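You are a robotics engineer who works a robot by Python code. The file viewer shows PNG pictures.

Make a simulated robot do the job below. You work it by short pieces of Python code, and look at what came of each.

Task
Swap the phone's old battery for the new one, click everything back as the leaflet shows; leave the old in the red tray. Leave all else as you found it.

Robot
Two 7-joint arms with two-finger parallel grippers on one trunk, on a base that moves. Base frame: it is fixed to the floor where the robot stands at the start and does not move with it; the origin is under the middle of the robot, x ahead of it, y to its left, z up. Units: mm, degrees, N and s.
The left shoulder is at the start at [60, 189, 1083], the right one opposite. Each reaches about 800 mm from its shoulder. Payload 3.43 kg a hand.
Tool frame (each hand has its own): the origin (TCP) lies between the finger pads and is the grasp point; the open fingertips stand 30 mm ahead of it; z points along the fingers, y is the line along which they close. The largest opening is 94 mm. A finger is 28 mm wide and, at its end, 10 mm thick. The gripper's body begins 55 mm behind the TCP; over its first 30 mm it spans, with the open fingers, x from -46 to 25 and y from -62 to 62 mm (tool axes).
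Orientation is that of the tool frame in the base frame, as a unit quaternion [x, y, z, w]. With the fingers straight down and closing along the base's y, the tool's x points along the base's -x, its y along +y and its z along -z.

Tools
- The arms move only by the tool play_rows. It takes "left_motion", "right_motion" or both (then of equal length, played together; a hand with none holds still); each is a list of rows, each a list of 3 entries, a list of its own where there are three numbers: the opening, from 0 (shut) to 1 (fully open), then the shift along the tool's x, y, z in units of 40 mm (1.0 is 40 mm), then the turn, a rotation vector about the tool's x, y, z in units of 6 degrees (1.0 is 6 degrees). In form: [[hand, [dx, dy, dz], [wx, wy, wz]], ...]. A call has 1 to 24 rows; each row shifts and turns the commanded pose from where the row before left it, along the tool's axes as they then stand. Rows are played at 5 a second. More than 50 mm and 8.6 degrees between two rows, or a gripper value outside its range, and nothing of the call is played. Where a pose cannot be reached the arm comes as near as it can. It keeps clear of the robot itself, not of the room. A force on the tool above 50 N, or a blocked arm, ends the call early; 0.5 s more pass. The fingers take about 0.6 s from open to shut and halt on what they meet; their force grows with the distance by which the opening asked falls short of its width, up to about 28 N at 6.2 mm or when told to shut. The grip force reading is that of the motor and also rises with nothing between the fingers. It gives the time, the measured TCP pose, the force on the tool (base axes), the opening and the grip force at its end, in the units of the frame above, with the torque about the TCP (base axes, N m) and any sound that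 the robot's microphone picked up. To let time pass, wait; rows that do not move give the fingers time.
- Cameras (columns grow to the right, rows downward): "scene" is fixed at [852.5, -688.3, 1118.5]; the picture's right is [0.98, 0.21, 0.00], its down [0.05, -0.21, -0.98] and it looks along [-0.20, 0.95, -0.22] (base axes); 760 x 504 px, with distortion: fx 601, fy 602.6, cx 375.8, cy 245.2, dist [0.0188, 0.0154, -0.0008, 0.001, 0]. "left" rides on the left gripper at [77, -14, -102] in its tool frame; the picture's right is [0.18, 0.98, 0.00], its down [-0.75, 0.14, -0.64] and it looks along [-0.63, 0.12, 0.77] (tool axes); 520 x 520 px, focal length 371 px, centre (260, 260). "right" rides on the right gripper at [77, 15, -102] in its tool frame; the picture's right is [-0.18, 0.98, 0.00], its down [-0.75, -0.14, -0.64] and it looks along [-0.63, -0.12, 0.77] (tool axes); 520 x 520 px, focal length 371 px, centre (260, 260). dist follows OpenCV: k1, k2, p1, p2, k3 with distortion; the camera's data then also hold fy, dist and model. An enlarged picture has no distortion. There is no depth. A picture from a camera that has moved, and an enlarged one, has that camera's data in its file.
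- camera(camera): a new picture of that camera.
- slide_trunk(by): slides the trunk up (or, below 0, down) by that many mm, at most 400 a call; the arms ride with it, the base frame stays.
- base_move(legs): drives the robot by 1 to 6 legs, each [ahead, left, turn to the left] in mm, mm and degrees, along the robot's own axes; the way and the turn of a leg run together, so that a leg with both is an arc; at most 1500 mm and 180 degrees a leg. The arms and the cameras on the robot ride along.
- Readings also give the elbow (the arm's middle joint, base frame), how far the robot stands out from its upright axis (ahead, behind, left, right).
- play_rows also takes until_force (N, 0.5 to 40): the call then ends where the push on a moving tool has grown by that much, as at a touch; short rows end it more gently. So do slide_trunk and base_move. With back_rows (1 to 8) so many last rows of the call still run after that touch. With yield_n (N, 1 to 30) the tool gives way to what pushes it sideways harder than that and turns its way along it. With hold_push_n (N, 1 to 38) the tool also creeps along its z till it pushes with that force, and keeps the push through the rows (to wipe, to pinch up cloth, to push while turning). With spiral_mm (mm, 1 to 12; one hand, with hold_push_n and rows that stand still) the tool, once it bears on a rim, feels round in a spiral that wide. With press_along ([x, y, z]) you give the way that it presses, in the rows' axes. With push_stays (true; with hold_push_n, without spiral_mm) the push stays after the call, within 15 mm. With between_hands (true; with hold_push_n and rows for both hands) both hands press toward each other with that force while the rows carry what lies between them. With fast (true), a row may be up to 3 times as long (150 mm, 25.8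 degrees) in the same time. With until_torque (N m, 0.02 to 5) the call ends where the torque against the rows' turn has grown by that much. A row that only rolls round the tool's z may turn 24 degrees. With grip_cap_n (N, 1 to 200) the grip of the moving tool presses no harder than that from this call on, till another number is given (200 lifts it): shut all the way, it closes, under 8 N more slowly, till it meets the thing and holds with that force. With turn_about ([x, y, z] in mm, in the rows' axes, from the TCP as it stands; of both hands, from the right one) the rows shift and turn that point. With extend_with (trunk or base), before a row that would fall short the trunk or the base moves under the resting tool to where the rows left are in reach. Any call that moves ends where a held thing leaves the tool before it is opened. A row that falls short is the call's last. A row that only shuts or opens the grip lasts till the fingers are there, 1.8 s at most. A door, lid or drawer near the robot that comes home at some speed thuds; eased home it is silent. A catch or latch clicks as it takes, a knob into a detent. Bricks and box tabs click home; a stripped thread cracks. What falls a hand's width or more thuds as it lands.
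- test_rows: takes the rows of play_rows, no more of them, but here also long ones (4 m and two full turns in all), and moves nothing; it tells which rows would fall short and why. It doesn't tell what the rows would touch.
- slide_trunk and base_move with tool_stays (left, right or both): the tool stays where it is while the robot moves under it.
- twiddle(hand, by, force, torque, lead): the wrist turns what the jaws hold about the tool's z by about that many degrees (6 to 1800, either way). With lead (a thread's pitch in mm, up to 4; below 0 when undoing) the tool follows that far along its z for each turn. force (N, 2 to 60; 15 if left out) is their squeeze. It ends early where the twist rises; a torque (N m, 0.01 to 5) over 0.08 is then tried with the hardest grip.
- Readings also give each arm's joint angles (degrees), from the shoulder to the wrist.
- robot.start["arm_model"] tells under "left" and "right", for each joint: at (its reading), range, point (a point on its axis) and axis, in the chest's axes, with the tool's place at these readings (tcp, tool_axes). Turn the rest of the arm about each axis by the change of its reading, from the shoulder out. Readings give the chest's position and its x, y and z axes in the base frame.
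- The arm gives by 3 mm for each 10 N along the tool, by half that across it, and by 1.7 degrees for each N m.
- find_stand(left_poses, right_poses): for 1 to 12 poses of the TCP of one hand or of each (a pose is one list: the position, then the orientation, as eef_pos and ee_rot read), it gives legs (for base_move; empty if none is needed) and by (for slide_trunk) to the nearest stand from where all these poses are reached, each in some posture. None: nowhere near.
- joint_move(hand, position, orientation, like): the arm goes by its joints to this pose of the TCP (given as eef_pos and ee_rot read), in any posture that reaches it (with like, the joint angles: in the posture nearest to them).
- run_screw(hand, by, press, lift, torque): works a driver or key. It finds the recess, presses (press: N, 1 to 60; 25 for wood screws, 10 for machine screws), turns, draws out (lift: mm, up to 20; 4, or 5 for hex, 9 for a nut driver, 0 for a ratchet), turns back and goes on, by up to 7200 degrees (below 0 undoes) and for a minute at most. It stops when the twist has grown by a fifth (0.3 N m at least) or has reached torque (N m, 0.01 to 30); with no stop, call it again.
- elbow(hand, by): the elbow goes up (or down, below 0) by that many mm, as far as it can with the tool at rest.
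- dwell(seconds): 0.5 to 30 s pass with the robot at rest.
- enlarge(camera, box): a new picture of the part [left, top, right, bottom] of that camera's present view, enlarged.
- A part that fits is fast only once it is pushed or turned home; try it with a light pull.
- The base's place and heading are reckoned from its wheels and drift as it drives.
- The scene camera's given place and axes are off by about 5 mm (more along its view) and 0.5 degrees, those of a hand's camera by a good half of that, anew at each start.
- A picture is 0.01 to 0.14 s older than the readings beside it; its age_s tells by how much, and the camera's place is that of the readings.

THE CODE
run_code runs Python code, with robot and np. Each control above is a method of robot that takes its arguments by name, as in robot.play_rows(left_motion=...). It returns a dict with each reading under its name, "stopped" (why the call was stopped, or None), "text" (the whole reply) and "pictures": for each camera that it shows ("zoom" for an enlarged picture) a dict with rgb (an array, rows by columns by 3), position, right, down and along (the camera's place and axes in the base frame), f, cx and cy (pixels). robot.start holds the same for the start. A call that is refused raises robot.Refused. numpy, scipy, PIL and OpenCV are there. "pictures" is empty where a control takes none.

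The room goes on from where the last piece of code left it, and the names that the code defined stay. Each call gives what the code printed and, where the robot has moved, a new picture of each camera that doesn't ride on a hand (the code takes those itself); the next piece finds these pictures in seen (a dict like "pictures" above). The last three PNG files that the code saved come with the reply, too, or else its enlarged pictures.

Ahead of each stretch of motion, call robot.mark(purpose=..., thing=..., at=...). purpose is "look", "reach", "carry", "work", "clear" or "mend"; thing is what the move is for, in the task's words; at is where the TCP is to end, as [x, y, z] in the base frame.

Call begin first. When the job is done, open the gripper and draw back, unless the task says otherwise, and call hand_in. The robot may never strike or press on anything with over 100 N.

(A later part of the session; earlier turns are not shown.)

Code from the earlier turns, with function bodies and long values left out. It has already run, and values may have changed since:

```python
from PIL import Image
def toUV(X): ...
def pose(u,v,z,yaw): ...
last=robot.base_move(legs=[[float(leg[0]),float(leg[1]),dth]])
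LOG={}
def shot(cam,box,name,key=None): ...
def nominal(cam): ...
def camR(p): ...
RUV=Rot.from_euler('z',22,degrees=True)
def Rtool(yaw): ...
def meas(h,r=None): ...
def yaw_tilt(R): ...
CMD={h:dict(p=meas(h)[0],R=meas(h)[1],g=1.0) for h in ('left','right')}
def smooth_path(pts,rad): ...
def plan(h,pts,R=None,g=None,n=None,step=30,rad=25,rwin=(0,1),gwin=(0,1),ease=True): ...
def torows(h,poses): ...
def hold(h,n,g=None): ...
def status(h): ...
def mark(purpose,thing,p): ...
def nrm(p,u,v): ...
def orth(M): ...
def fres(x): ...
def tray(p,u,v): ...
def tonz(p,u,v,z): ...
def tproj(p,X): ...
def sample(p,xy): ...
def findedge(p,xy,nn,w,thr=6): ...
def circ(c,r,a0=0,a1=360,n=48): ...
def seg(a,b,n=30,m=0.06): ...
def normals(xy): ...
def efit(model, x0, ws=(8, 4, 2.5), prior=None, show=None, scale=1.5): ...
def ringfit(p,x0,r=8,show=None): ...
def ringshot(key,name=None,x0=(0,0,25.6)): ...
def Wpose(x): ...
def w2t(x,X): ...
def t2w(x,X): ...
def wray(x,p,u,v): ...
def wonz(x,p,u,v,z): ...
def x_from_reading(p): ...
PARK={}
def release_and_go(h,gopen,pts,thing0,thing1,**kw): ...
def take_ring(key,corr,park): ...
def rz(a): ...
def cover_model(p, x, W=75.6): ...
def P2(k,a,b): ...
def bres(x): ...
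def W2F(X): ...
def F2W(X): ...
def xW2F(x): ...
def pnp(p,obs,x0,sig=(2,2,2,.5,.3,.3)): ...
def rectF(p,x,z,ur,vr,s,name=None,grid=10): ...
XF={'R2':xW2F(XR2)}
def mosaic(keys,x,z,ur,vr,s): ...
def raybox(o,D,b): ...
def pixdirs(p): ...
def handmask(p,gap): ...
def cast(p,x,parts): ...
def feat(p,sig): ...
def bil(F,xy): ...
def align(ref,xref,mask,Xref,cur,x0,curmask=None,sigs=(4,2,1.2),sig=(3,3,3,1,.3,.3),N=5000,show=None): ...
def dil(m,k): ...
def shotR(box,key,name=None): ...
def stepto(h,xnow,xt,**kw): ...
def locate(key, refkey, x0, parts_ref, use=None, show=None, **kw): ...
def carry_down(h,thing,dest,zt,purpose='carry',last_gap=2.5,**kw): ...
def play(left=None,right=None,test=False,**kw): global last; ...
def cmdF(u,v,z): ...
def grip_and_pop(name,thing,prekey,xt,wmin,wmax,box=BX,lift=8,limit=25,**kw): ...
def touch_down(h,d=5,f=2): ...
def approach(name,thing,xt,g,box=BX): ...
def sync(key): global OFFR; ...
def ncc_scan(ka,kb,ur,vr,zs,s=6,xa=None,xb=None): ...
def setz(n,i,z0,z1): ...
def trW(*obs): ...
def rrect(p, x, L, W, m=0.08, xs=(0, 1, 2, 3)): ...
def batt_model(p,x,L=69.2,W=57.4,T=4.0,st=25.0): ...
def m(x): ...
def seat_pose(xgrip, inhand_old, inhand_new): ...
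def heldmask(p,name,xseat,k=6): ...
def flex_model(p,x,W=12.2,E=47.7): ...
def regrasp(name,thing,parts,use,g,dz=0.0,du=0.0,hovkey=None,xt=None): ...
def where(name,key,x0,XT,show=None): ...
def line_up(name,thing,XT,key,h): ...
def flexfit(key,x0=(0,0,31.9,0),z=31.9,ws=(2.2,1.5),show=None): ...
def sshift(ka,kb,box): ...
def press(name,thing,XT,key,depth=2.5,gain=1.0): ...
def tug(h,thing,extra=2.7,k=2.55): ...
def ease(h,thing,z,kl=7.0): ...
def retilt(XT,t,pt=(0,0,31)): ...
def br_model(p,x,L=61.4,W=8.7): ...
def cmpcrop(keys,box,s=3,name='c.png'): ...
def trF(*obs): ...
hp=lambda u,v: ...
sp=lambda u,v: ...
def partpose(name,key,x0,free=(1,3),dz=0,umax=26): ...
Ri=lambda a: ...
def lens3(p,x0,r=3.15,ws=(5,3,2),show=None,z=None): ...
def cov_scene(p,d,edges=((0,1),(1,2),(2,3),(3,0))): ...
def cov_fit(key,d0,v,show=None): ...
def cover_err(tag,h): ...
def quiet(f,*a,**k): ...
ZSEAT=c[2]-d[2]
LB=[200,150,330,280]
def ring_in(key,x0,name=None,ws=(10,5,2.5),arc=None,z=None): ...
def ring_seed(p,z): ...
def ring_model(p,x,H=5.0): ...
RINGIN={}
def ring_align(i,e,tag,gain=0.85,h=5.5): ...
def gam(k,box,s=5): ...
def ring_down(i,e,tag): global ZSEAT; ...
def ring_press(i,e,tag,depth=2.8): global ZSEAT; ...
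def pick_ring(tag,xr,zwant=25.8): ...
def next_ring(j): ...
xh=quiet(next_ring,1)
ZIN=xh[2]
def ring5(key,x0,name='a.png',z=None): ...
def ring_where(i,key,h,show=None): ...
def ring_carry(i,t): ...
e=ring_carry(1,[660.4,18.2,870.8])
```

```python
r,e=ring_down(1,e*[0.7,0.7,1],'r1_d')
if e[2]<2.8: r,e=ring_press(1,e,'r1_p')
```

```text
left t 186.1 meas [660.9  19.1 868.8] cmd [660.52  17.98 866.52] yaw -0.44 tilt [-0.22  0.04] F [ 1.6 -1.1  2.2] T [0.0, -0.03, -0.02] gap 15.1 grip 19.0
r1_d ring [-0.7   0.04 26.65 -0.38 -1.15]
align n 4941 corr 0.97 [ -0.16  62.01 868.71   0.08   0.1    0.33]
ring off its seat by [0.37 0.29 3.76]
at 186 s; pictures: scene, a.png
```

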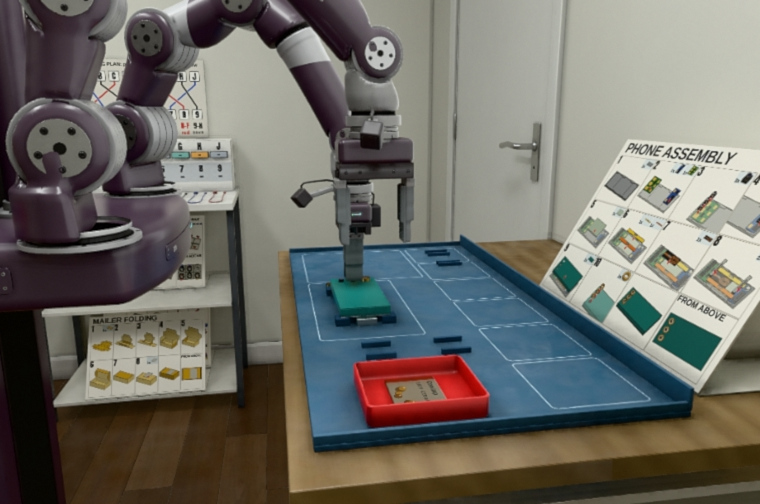

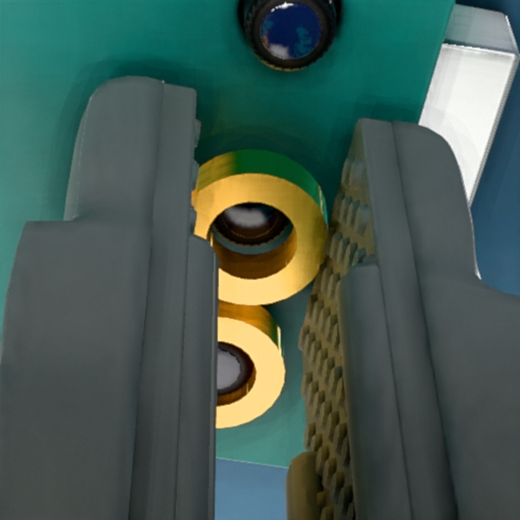

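```python
c=CMD['left']['p'];R=CMD['left']['R']
r=play(left=[(c+[-0.45,-0.55,0.3],R,0.0),(c+[-0.45,-0.55,-0.3],R,0.0)])
e=ring_where(1,'r1_d2',2.5)
if e[2]<2.8: r,e=ring_press(1,e,'r1_p')
```

```text
left t 186.8 meas [659.3  19.  867. ] cmd [660.07  17.43 866.22] yaw -0.32 tilt [-0.32  0.18] F [-0.  -0.5 -0.6] T [0.01, -0.03, -0.01] gap 15.1 grip 18.6
r1_d2 ring [-0.7   0.04 26.65 -0.6  -1.03]
align n 4937 corr 0.97 [ -0.61  61.95 867.01   0.08   0.16   0.43]
ring off its seat by [-0.13  0.26  2.06]
left t 187.6 meas [660.3  17.7 865.1] cmd [660.16  17.2  861.36] yaw -0.32 tilt [-0.18  0.27] F [1.1 2.8 8.9] T [0.11, -0.05, -0.01] gap 15.1 grip 18.4
  > heard: snap
r1_p ring [-0.72  0.07 26.65 -0.37 -1.15]
align n 4810 corr 0.97 [ -0.47  61.6  864.65   0.1    0.3    0.24]
ring off its seat by [ 0.13  0.02 -0.31]
at 188 s; pictures: scene, a.png
```

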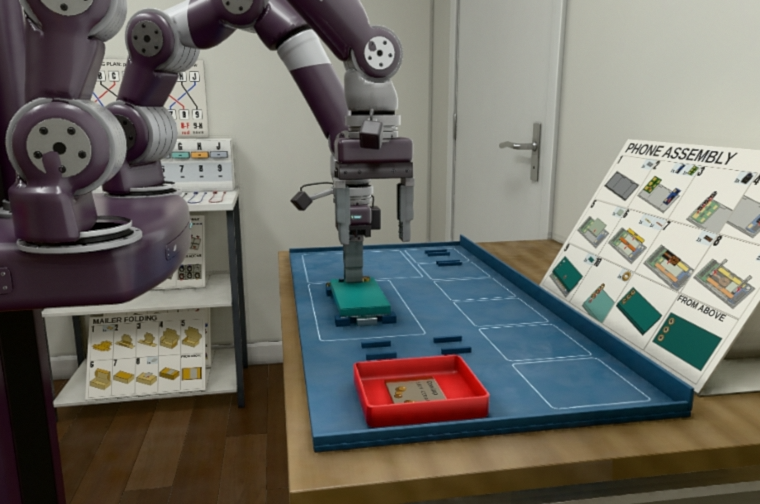

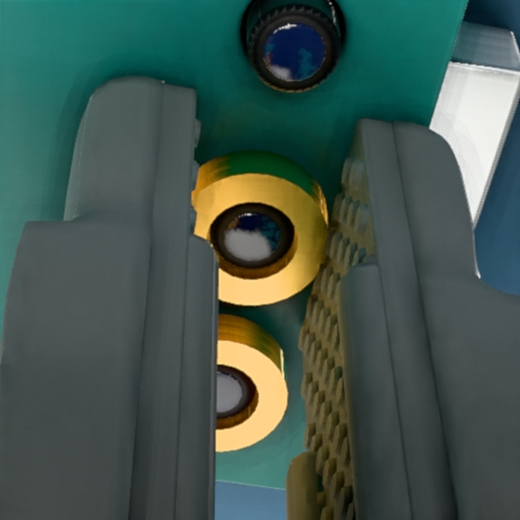

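```python
xh=quiet(next_ring,0)
if xh is not None and abs(xh[3])<2 and abs(xh[4]+1)<2:
    ZIN=xh[2];e=ring_carry(0,[639.2+xh[0]+0.7,17.9,870.8+(ZIN-26.65)])
```

```text
left t 188.2 meas [660.3  17.7 865.1] cmd [660.32  17.6  864.46] yaw -0.32 tilt [-0.09  0.13] F [ 2.2 -0.1  1.8] T [0.01, -0.05, -0.01] gap 15.1 grip 18.5
left t 188.8 meas [658.7  18.6 865.6] cmd [660.32  17.6  864.46] yaw -0.32 tilt [-0.09  0.13] F [0.4 0.6 1.4] T [-0.04, 0.01, 0.04] gap 24.9 grip 0.0
  > left_mean force: [0.85, 1.19, 1.78]
  > right_mean force: [-0.23, 0.4, -0.02]
left t 190.6 meas [626.9  80.5 848.6] cmd [628.   79.5 847.5] yaw -0.32 tilt [-0.2   0.16] F [-0.4 -0.6  0. ] T [-0.02, -0.02, 0.02] gap 25.2 grip 0.0
r0_hov [ 1.4   1.14 34.65]
left t 191.4 meas [626.5  80.9 839.3] cmd [627.31  80.25 838.65] yaw -0.32 tilt [-0.2   0.16] F [-0.6  0.4 -0.3] T [0.01, 0.05, 0.0] gap 21.1 grip 0.1
r0_pre [ 0.72 -1.06 26.17]
left t 191.8 meas [625.5  81.2 839.8] cmd [627.3   79.62 838.33] yaw -0.32 tilt [-0.2   0.16] F [ 1.3 -0.6 -0.1] T [0.02, 0.01, -0.01] gap 21.1 grip 0.0
r0_pre [ 0.46 -0.1  25.37]
left t 192.8 meas [625.1  81.3 840. ] cmd [627.3   79.62 838.33] yaw -0.32 tilt [-0.43  0.2 ] F [-0.4 -0.2 -0.5] T [-0.01, 0.0, 0.0] gap 15.6 grip 5.4
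  > left_mean force: [-0.02, -0.12, 0.34]
  > right_mean force: [-0.27, 0.13, -0.08]
r0_held ring [ -0.65  -0.06  25.83 303.57 189.04]
at 193 s; pictures: scene, c.png, b.png, a.png
```

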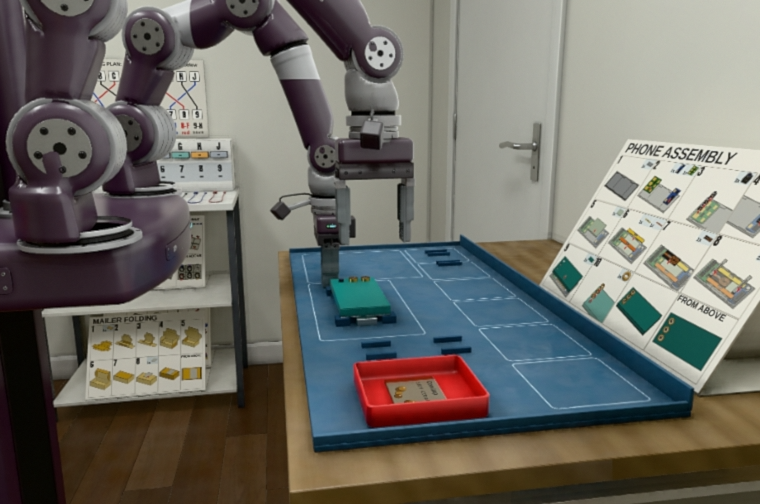

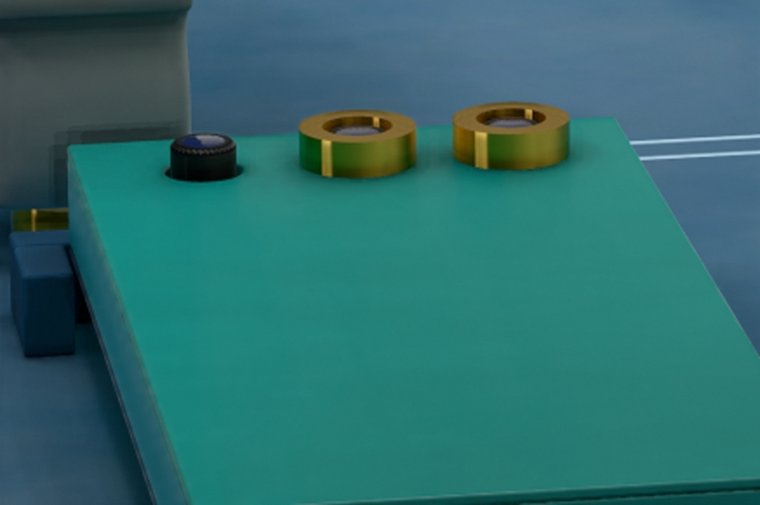

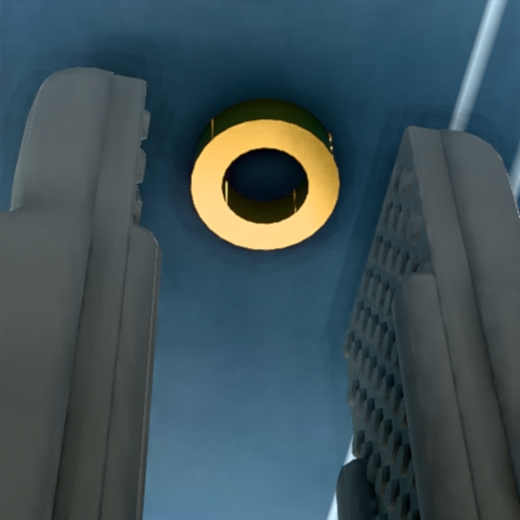

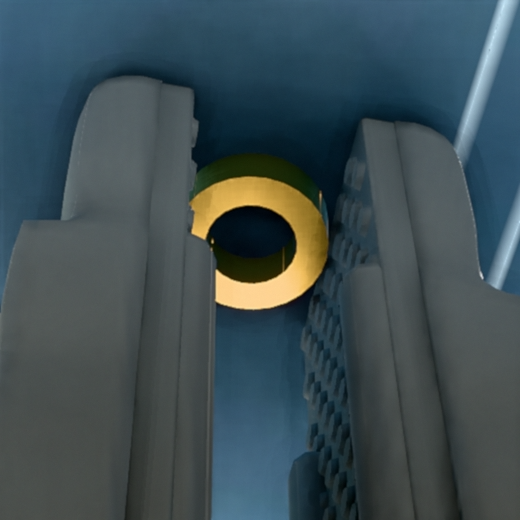

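```python
p=LOG['r0_held'];pz=shot('left',[228,180,292,244],None,'r0_z')
for k in ('r0_held','r1_held','r2_held'):
    for z0 in (25.8,26.6):
        q=LOG[k];s0=ring_seed(q,z0);print(k,efit(lambda x:ring_model(q,x),[s0[0],0,z0,0.01,-1],ws=(5,3,2),prior=lambda x:np.array([x[3]*0.05,x[4]*0.05])).round(2))
xz=efit(lambda x:ring_model(pz,x),[-0.9,0,26.2,0.01,-1],ws=(10,6,3),prior=lambda x:np.array([x[3]*0.05,x[4]*0.05]),show='b.png');print(xz.round(2))
cmpcrop(['r1_held','r0_held'],(170,130,350,330),3,'a.png')
```

```text
fit n 129 med 0.15 inl 1.00
r0_held [-0.65 -0.06 25.82 -2.02 -1.26]
fit n 129 med 0.15 inl 1.00
r0_held [-0.65 -0.06 25.82 -2.02 -1.26]
fit n 130 med 0.13 inl 1.00
r1_held [-0.71  0.05 26.65 -0.39 -1.19]
fit n 130 med 0.13 inl 1.00
r1_held [-0.71  0.05 26.65 -0.39 -1.19]
fit n 130 med 0.13 inl 0.99
r2_held [-0.28  0.03 26.71 -0.41 -1.2 ]
fit n 130 med 0.13 inl 0.99
r2_held [-0.28  0.03 26.71 -0.41 -1.2 ]
fit n 132 med 0.50 inl 0.71
[-0.4  -0.14 25.38 -1.66 -0.84]
at 193 s; pictures: b.png, a.png
```

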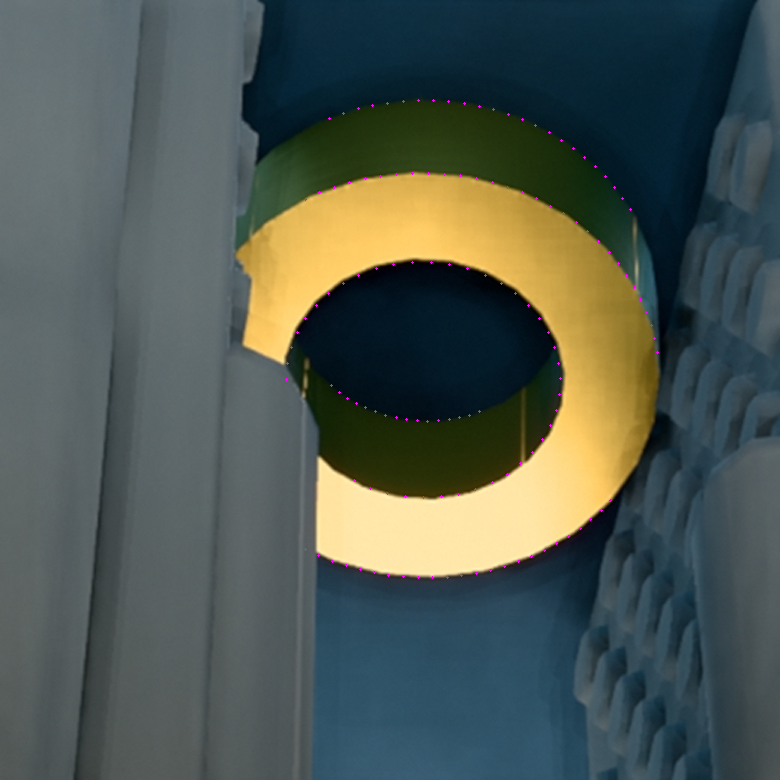

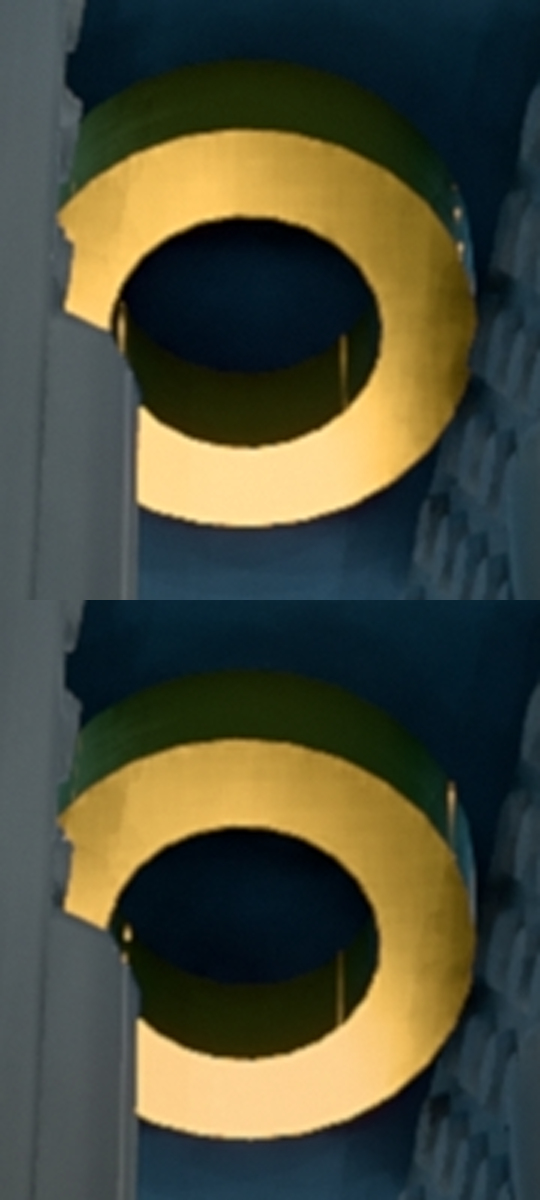

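```python
def ring5(key,x0,name='a.png',z=None):
    p=shot('left',LB,name,key);p['gap']=last['left_finger_gap']
    x=efit(lambda x:ring_model(p,x),np.r_[x0[:3],0.01,-1],ws=(7,4,2),prior=(lambda x:np.array([0 if z is None else (x[2]-z)*30,x[3]*0.05,x[4]*0.05])));print(key,'ring',x.round(2));return x
c=CMD['left']['p'];R=CMD['left']['R'];mark('mend','lens ring',c+[0,0,0.7])
play(left=[(c,R,20/94),(c+[0,0,0.7],R,20/94)])
x=quiet(ring_in,'r0_pre2',ring_seed(shot('left',LB,None),26.2),'b.png')
if 25.55<x[2]<26.8 and abs(x[1]+0.1)<1.0:
    play(left=hold('left',1,0.0),grip_cap_n=6)
    xh=quiet(ring5,'r0_held',[x[0]-0.8,0,x[2]+1])
```

```text
left t 193.6 meas [625.6  81.3 839.7] cmd [627.3   79.62 839.03] yaw -0.21 tilt [-0.11  0.02] F [ 0.1 -0.8  0.4] T [-0.02, 0.01, -0.03] gap 19.6 grip 0.1
r0_pre2 [ 0.58 -0.04 25.23]
at 194 s; pictures: scene, b.png
```

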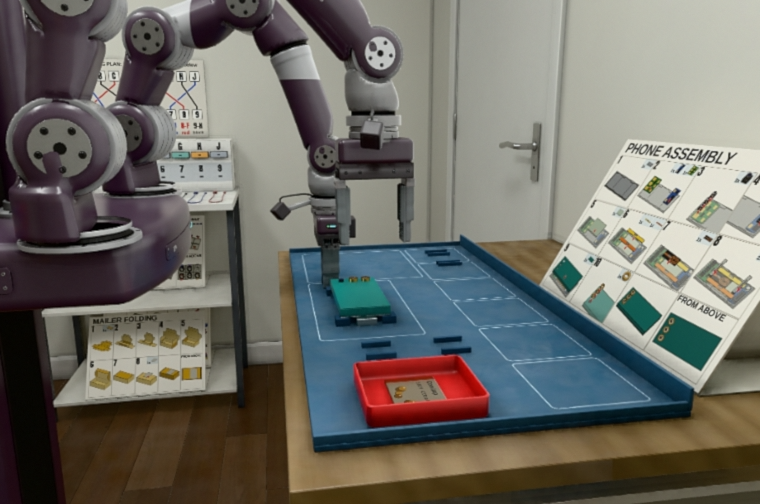

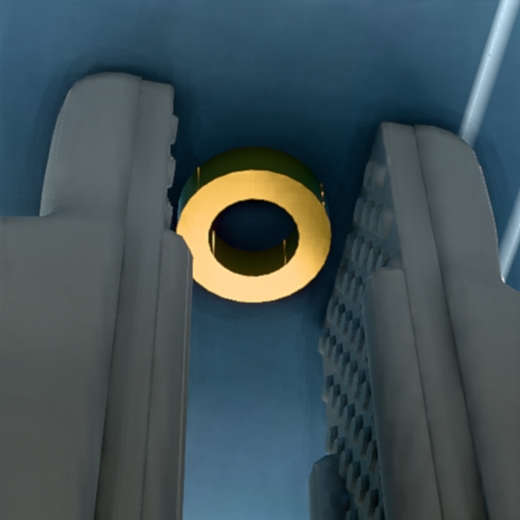

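```python
c=CMD['left']['p'];play(left=[(c+[0,0,0.8],R,20/94)])
x=quiet(ring_in,'r0_pre2',ring_seed(shot('left',LB,None),26.2),'b.png')
if 25.55<x[2]<27.0 and abs(x[1]+0.1)<1.0:
    play(left=hold('left',1,0.0),grip_cap_n=6)
    xh=quiet(ring5,'r0_held',[x[0]-0.8,0,x[2]+1])
    if abs(xh[3])<2.5 and abs(xh[4]+1)<2.5 and xh[2]>26.3:
        ZIN=xh[2];e=ring_carry(0,[639.2+xh[0]+0.7,17.9,870.8+(ZIN-26.65)])
```

```text
left t 194.0 meas [627.5  81.6 838.8] cmd [627.3   79.62 839.83] yaw -0.21 tilt [-0.11  0.02] F [ 0.8 -0.2  1. ] T [0.01, -0.05, -0.02] gap 19.6 grip 0.1
r0_pre2 [ 0.33 -0.11 26.51]
left t 194.6 meas [627.3  80.6 838.9] cmd [627.3   79.62 839.83] yaw -0.32 tilt [-0.32  0.18] F [ 0.6  0.4 -0.1] T [0.0, -0.03, 0.02] gap 15.9 grip 4.8
  > left_mean force: [-0.25, 0.07, -0.06]
  > right_mean force: [-0.35, -0.16, -0.13]
r0_held ring [-0.64  0.1  27.81 -0.45 -1.22]
left t 196.6 meas [639.9  18.5 872.3] cmd [639.26  17.9  871.96] yaw -0.32 tilt [-0.22  0.04] F [0.7 0.2 0.3] T [0.02, 0.03, -0.02] gap 15.2 grip 16.3
r0_h ring [-0.62  0.11 27.81 -0.59 -1.16]
align n 4769 corr 0.95 [-21.03  61.21 872.79   0.05   0.08   0.32]
ring off its seat by [ 0.42 -0.45  6.68]
at 197 s; pictures: scene, a.png, b.png
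```

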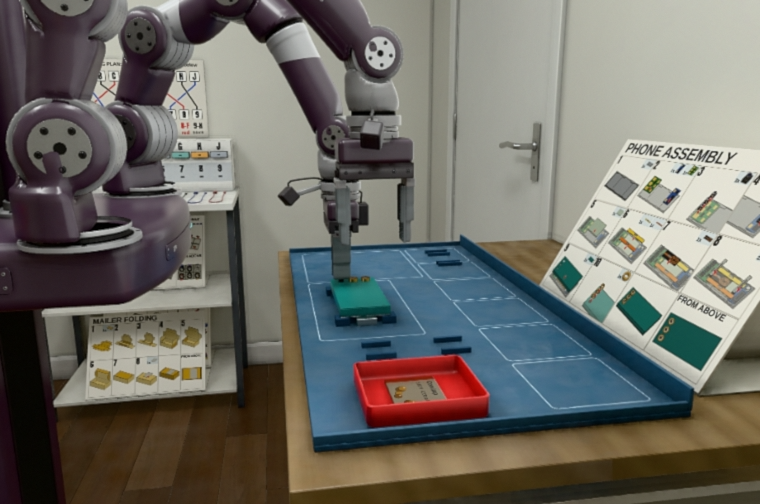

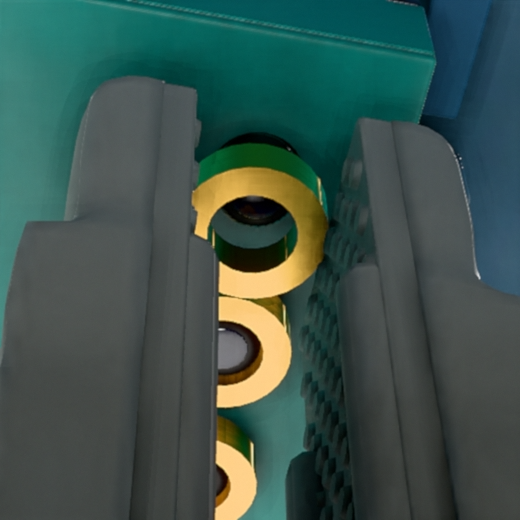

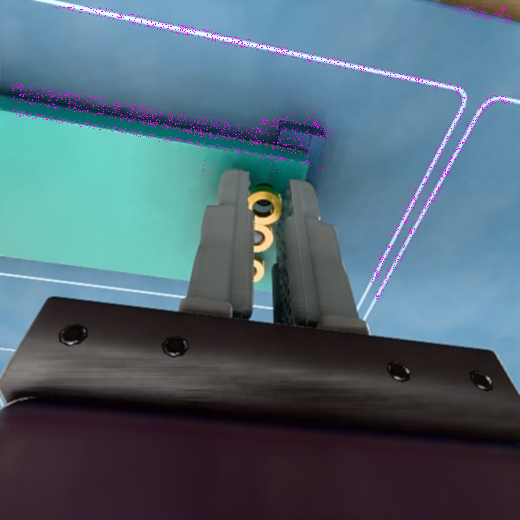

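```python
r,e=ring_down(0,e*[0.8,0.8,1],'r0_d')
if e[2]<2.8: r,e=ring_press(0,e,'r0_p')
```

```text
left t 197.8 meas [639.3  18.7 869.6] cmd [638.93  18.26 869.26] yaw -0.32 tilt [-0.32  0.18] F [ 0.  -0.2 -0.3] T [-0.01, -0.03, 0.01] gap 15.2 grip 17.0
  > stopped in row 3 (left hand): the force on the tool changed by as much as was asked; the commanded pose now lies on the row's line, as far along as the tool got
r0_d ring [-0.84 -0.03 27.81 -0.1   2.09]
align n 4824 corr 0.95 [-21.38  61.86 870.02   0.07   0.13   0.37]
ring off its seat by [0.27 0.1  3.91]
at 198 s; pictures: scene, a.png
```

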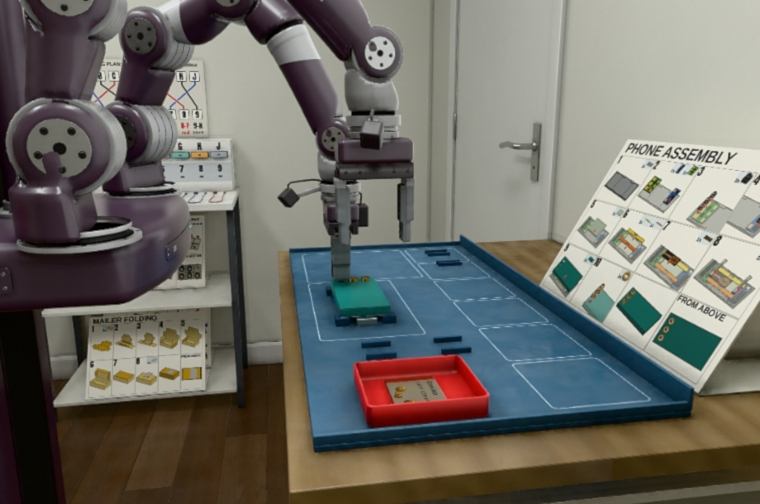

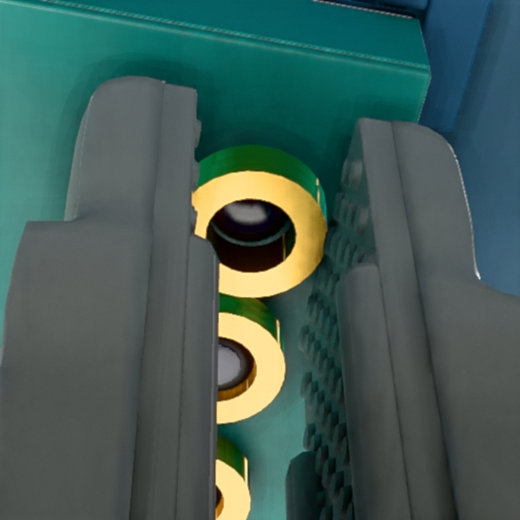

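```python
r,e=ring_down(0,np.array([0.45,0.1,e[2]]),'r0_d2')
if e[2]<2.8: r,e=ring_press(0,e,'r0_p',3.2)
```

```text
left t 198.8 meas [639.4  19.4 867.2] cmd [638.48  18.16 866.95] yaw -0.32 tilt [-0.34  0.07] F [ 0.3 -1.2 -0.6] T [-0.01, -0.02, 0.01] gap 15.2 grip 16.8
r0_d2 ring [-0.84 -0.03 27.81 -0.22  2.33]
align n 4776 corr 0.96 [-21.23  62.3  867.5    0.06   0.09   0.39]
ring off its seat by [0.41 0.5  1.39]
left t 199.3 meas [639.3  19.  866.2] cmd [638.21  17.71 862.36] yaw -0.32 tilt [0.02 0.11] F [0.4 0.4 7.6] T [0.06, -0.04, 0.02] gap 15.2 grip 17.0
  > heard: snap
r0_p ring [-0.73  0.04 27.81 -0.43 -0.93]
align n 4788 corr 0.97 [-21.44  61.86 865.82   0.07   0.07   0.23]
ring off its seat by [ 0.18  0.13 -0.29]
at 199 s; pictures: scene, a.png
```

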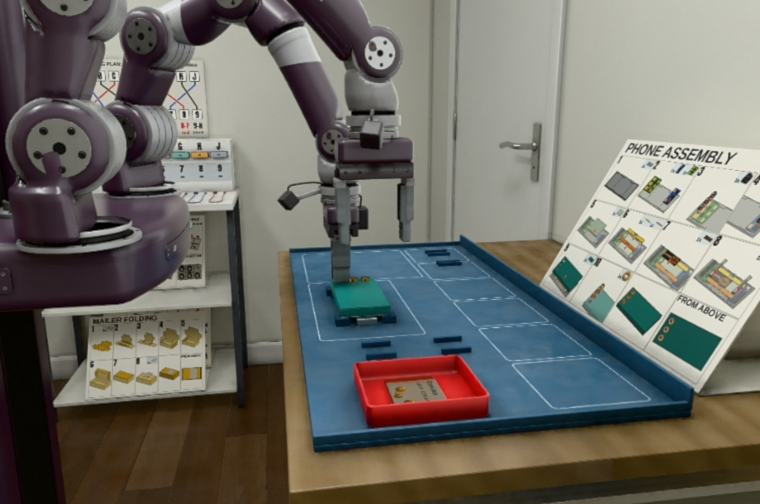

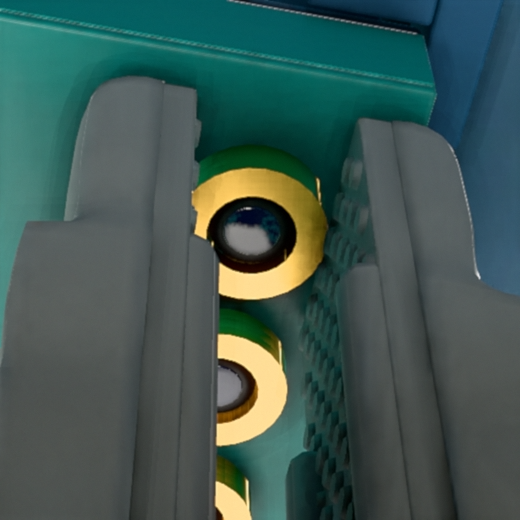

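```python
r=ease('left','lens ring',ZSEAT+0.3)
if 'pop' not in r['text']:
    mark('clear','lens ring',CMD['left']['p']);r=play(left=hold('left',1,26/94))
    c=CMD['left']['p'];L=plan('left',[(c[0],c[1],905),(600,110,975)],g=1.0,gwin=(0.3,1),rad=25,step=35)
    mark('clear','lens ring',L[-1][0]);play(left=L,grip_cap_n=200)
    shot('scene',[305,262,415,335],None,'Send')
    for n,b in dict(r0=(208,100,290,150),r1=(294,96,372,146),r2=(378,92,456,142),cnl=(232,310,262,385),cnr=(570,292,600,368),cfl=(168,115,200,150),clamp=(345,368,505,450)).items(): print(n,sshift('zs','Send',b))
    Image.fromarray(np.vstack([LOG[k]['rgb'][70:470] for k in ('zs','Send')])).save('a.png')
    shot('scene',[300,300,510,440],'b.png');shot('left',None,'c.png')
```

```text
left t 199.9 meas [639.2  19.1 866.2] cmd [638.27  17.76 865.86] yaw -0.44 tilt [0. 0.] F [ 2.8 -2.7 -1.1] T [-0.01, -0.07, 0.0] gap 15.2 grip 16.9
left t 200.5 meas [638.   19.6 865.6] cmd [638.27  17.76 865.86] yaw -0.32 tilt [-0.11  0.02] F [ 0.3 -0.1 -0.4] T [0.03, 0.02, -0.03] gap 25.8 grip 0.0
  > left_mean force: [0.87, -0.61, -0.39]
  > right_mean force: [-0.07, -0.54, 0.09]
left t 202.4 meas [600.8 112.8 976.4] cmd [600. 110. 975.] yaw -0.44 tilt [-0.09  0.13] F [-0.3  0.6  0.5] T [0.02, -0.04, 0.02] gap 94.1 grip 0.1
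r0 (0.07, -0.01, 0.99)
r1 (0.06, -0.04, 1.0)
r2 (0.08, -0.03, 1.0)
cnl (-0.02, -0.01, 0.94)
cnr (0.07, -0.02, 0.97)
cfl (-0.03, -0.16, 0.97)
clamp (0.0, 0.15, 0.96)
at 202 s; pictures: scene, a.png, b.png, c.png
```

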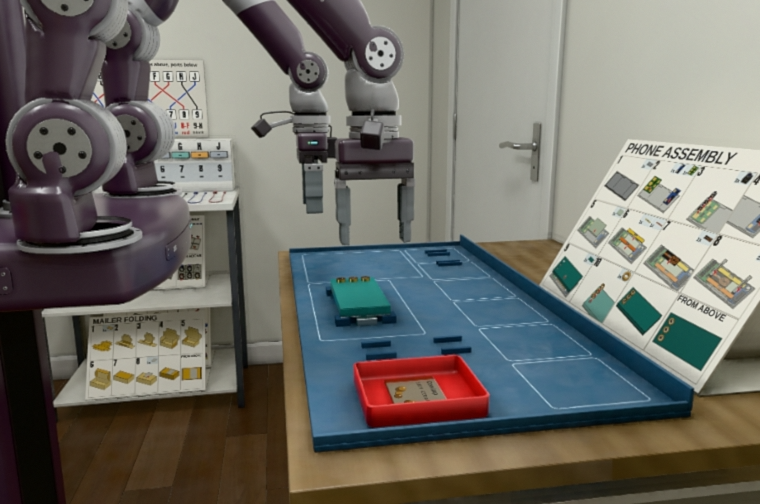

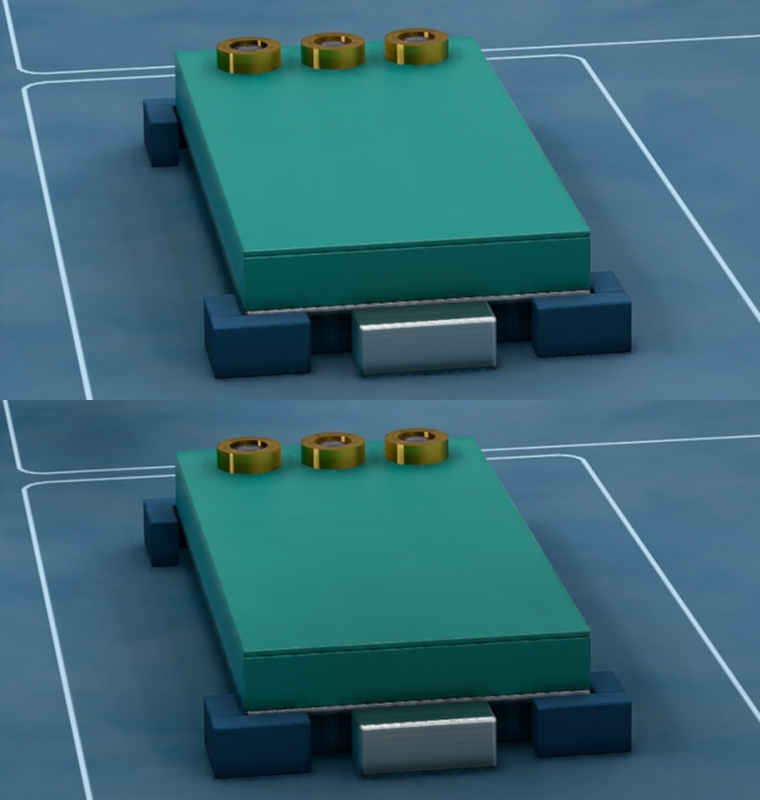

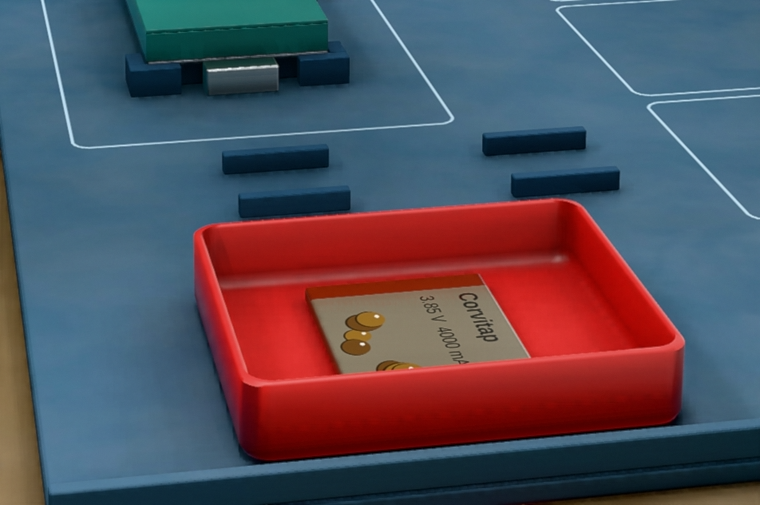

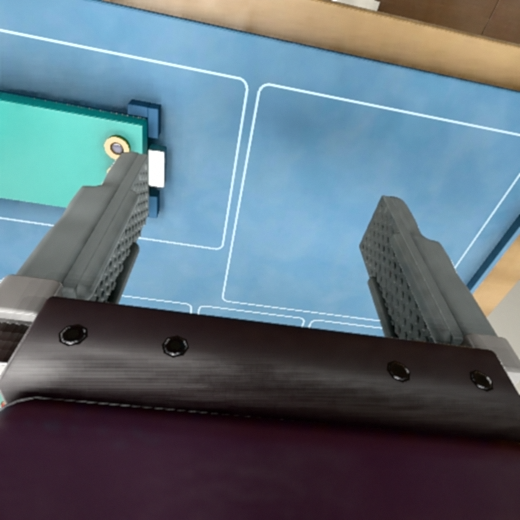

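Request:
hand_in()

```text
Handed in.
```

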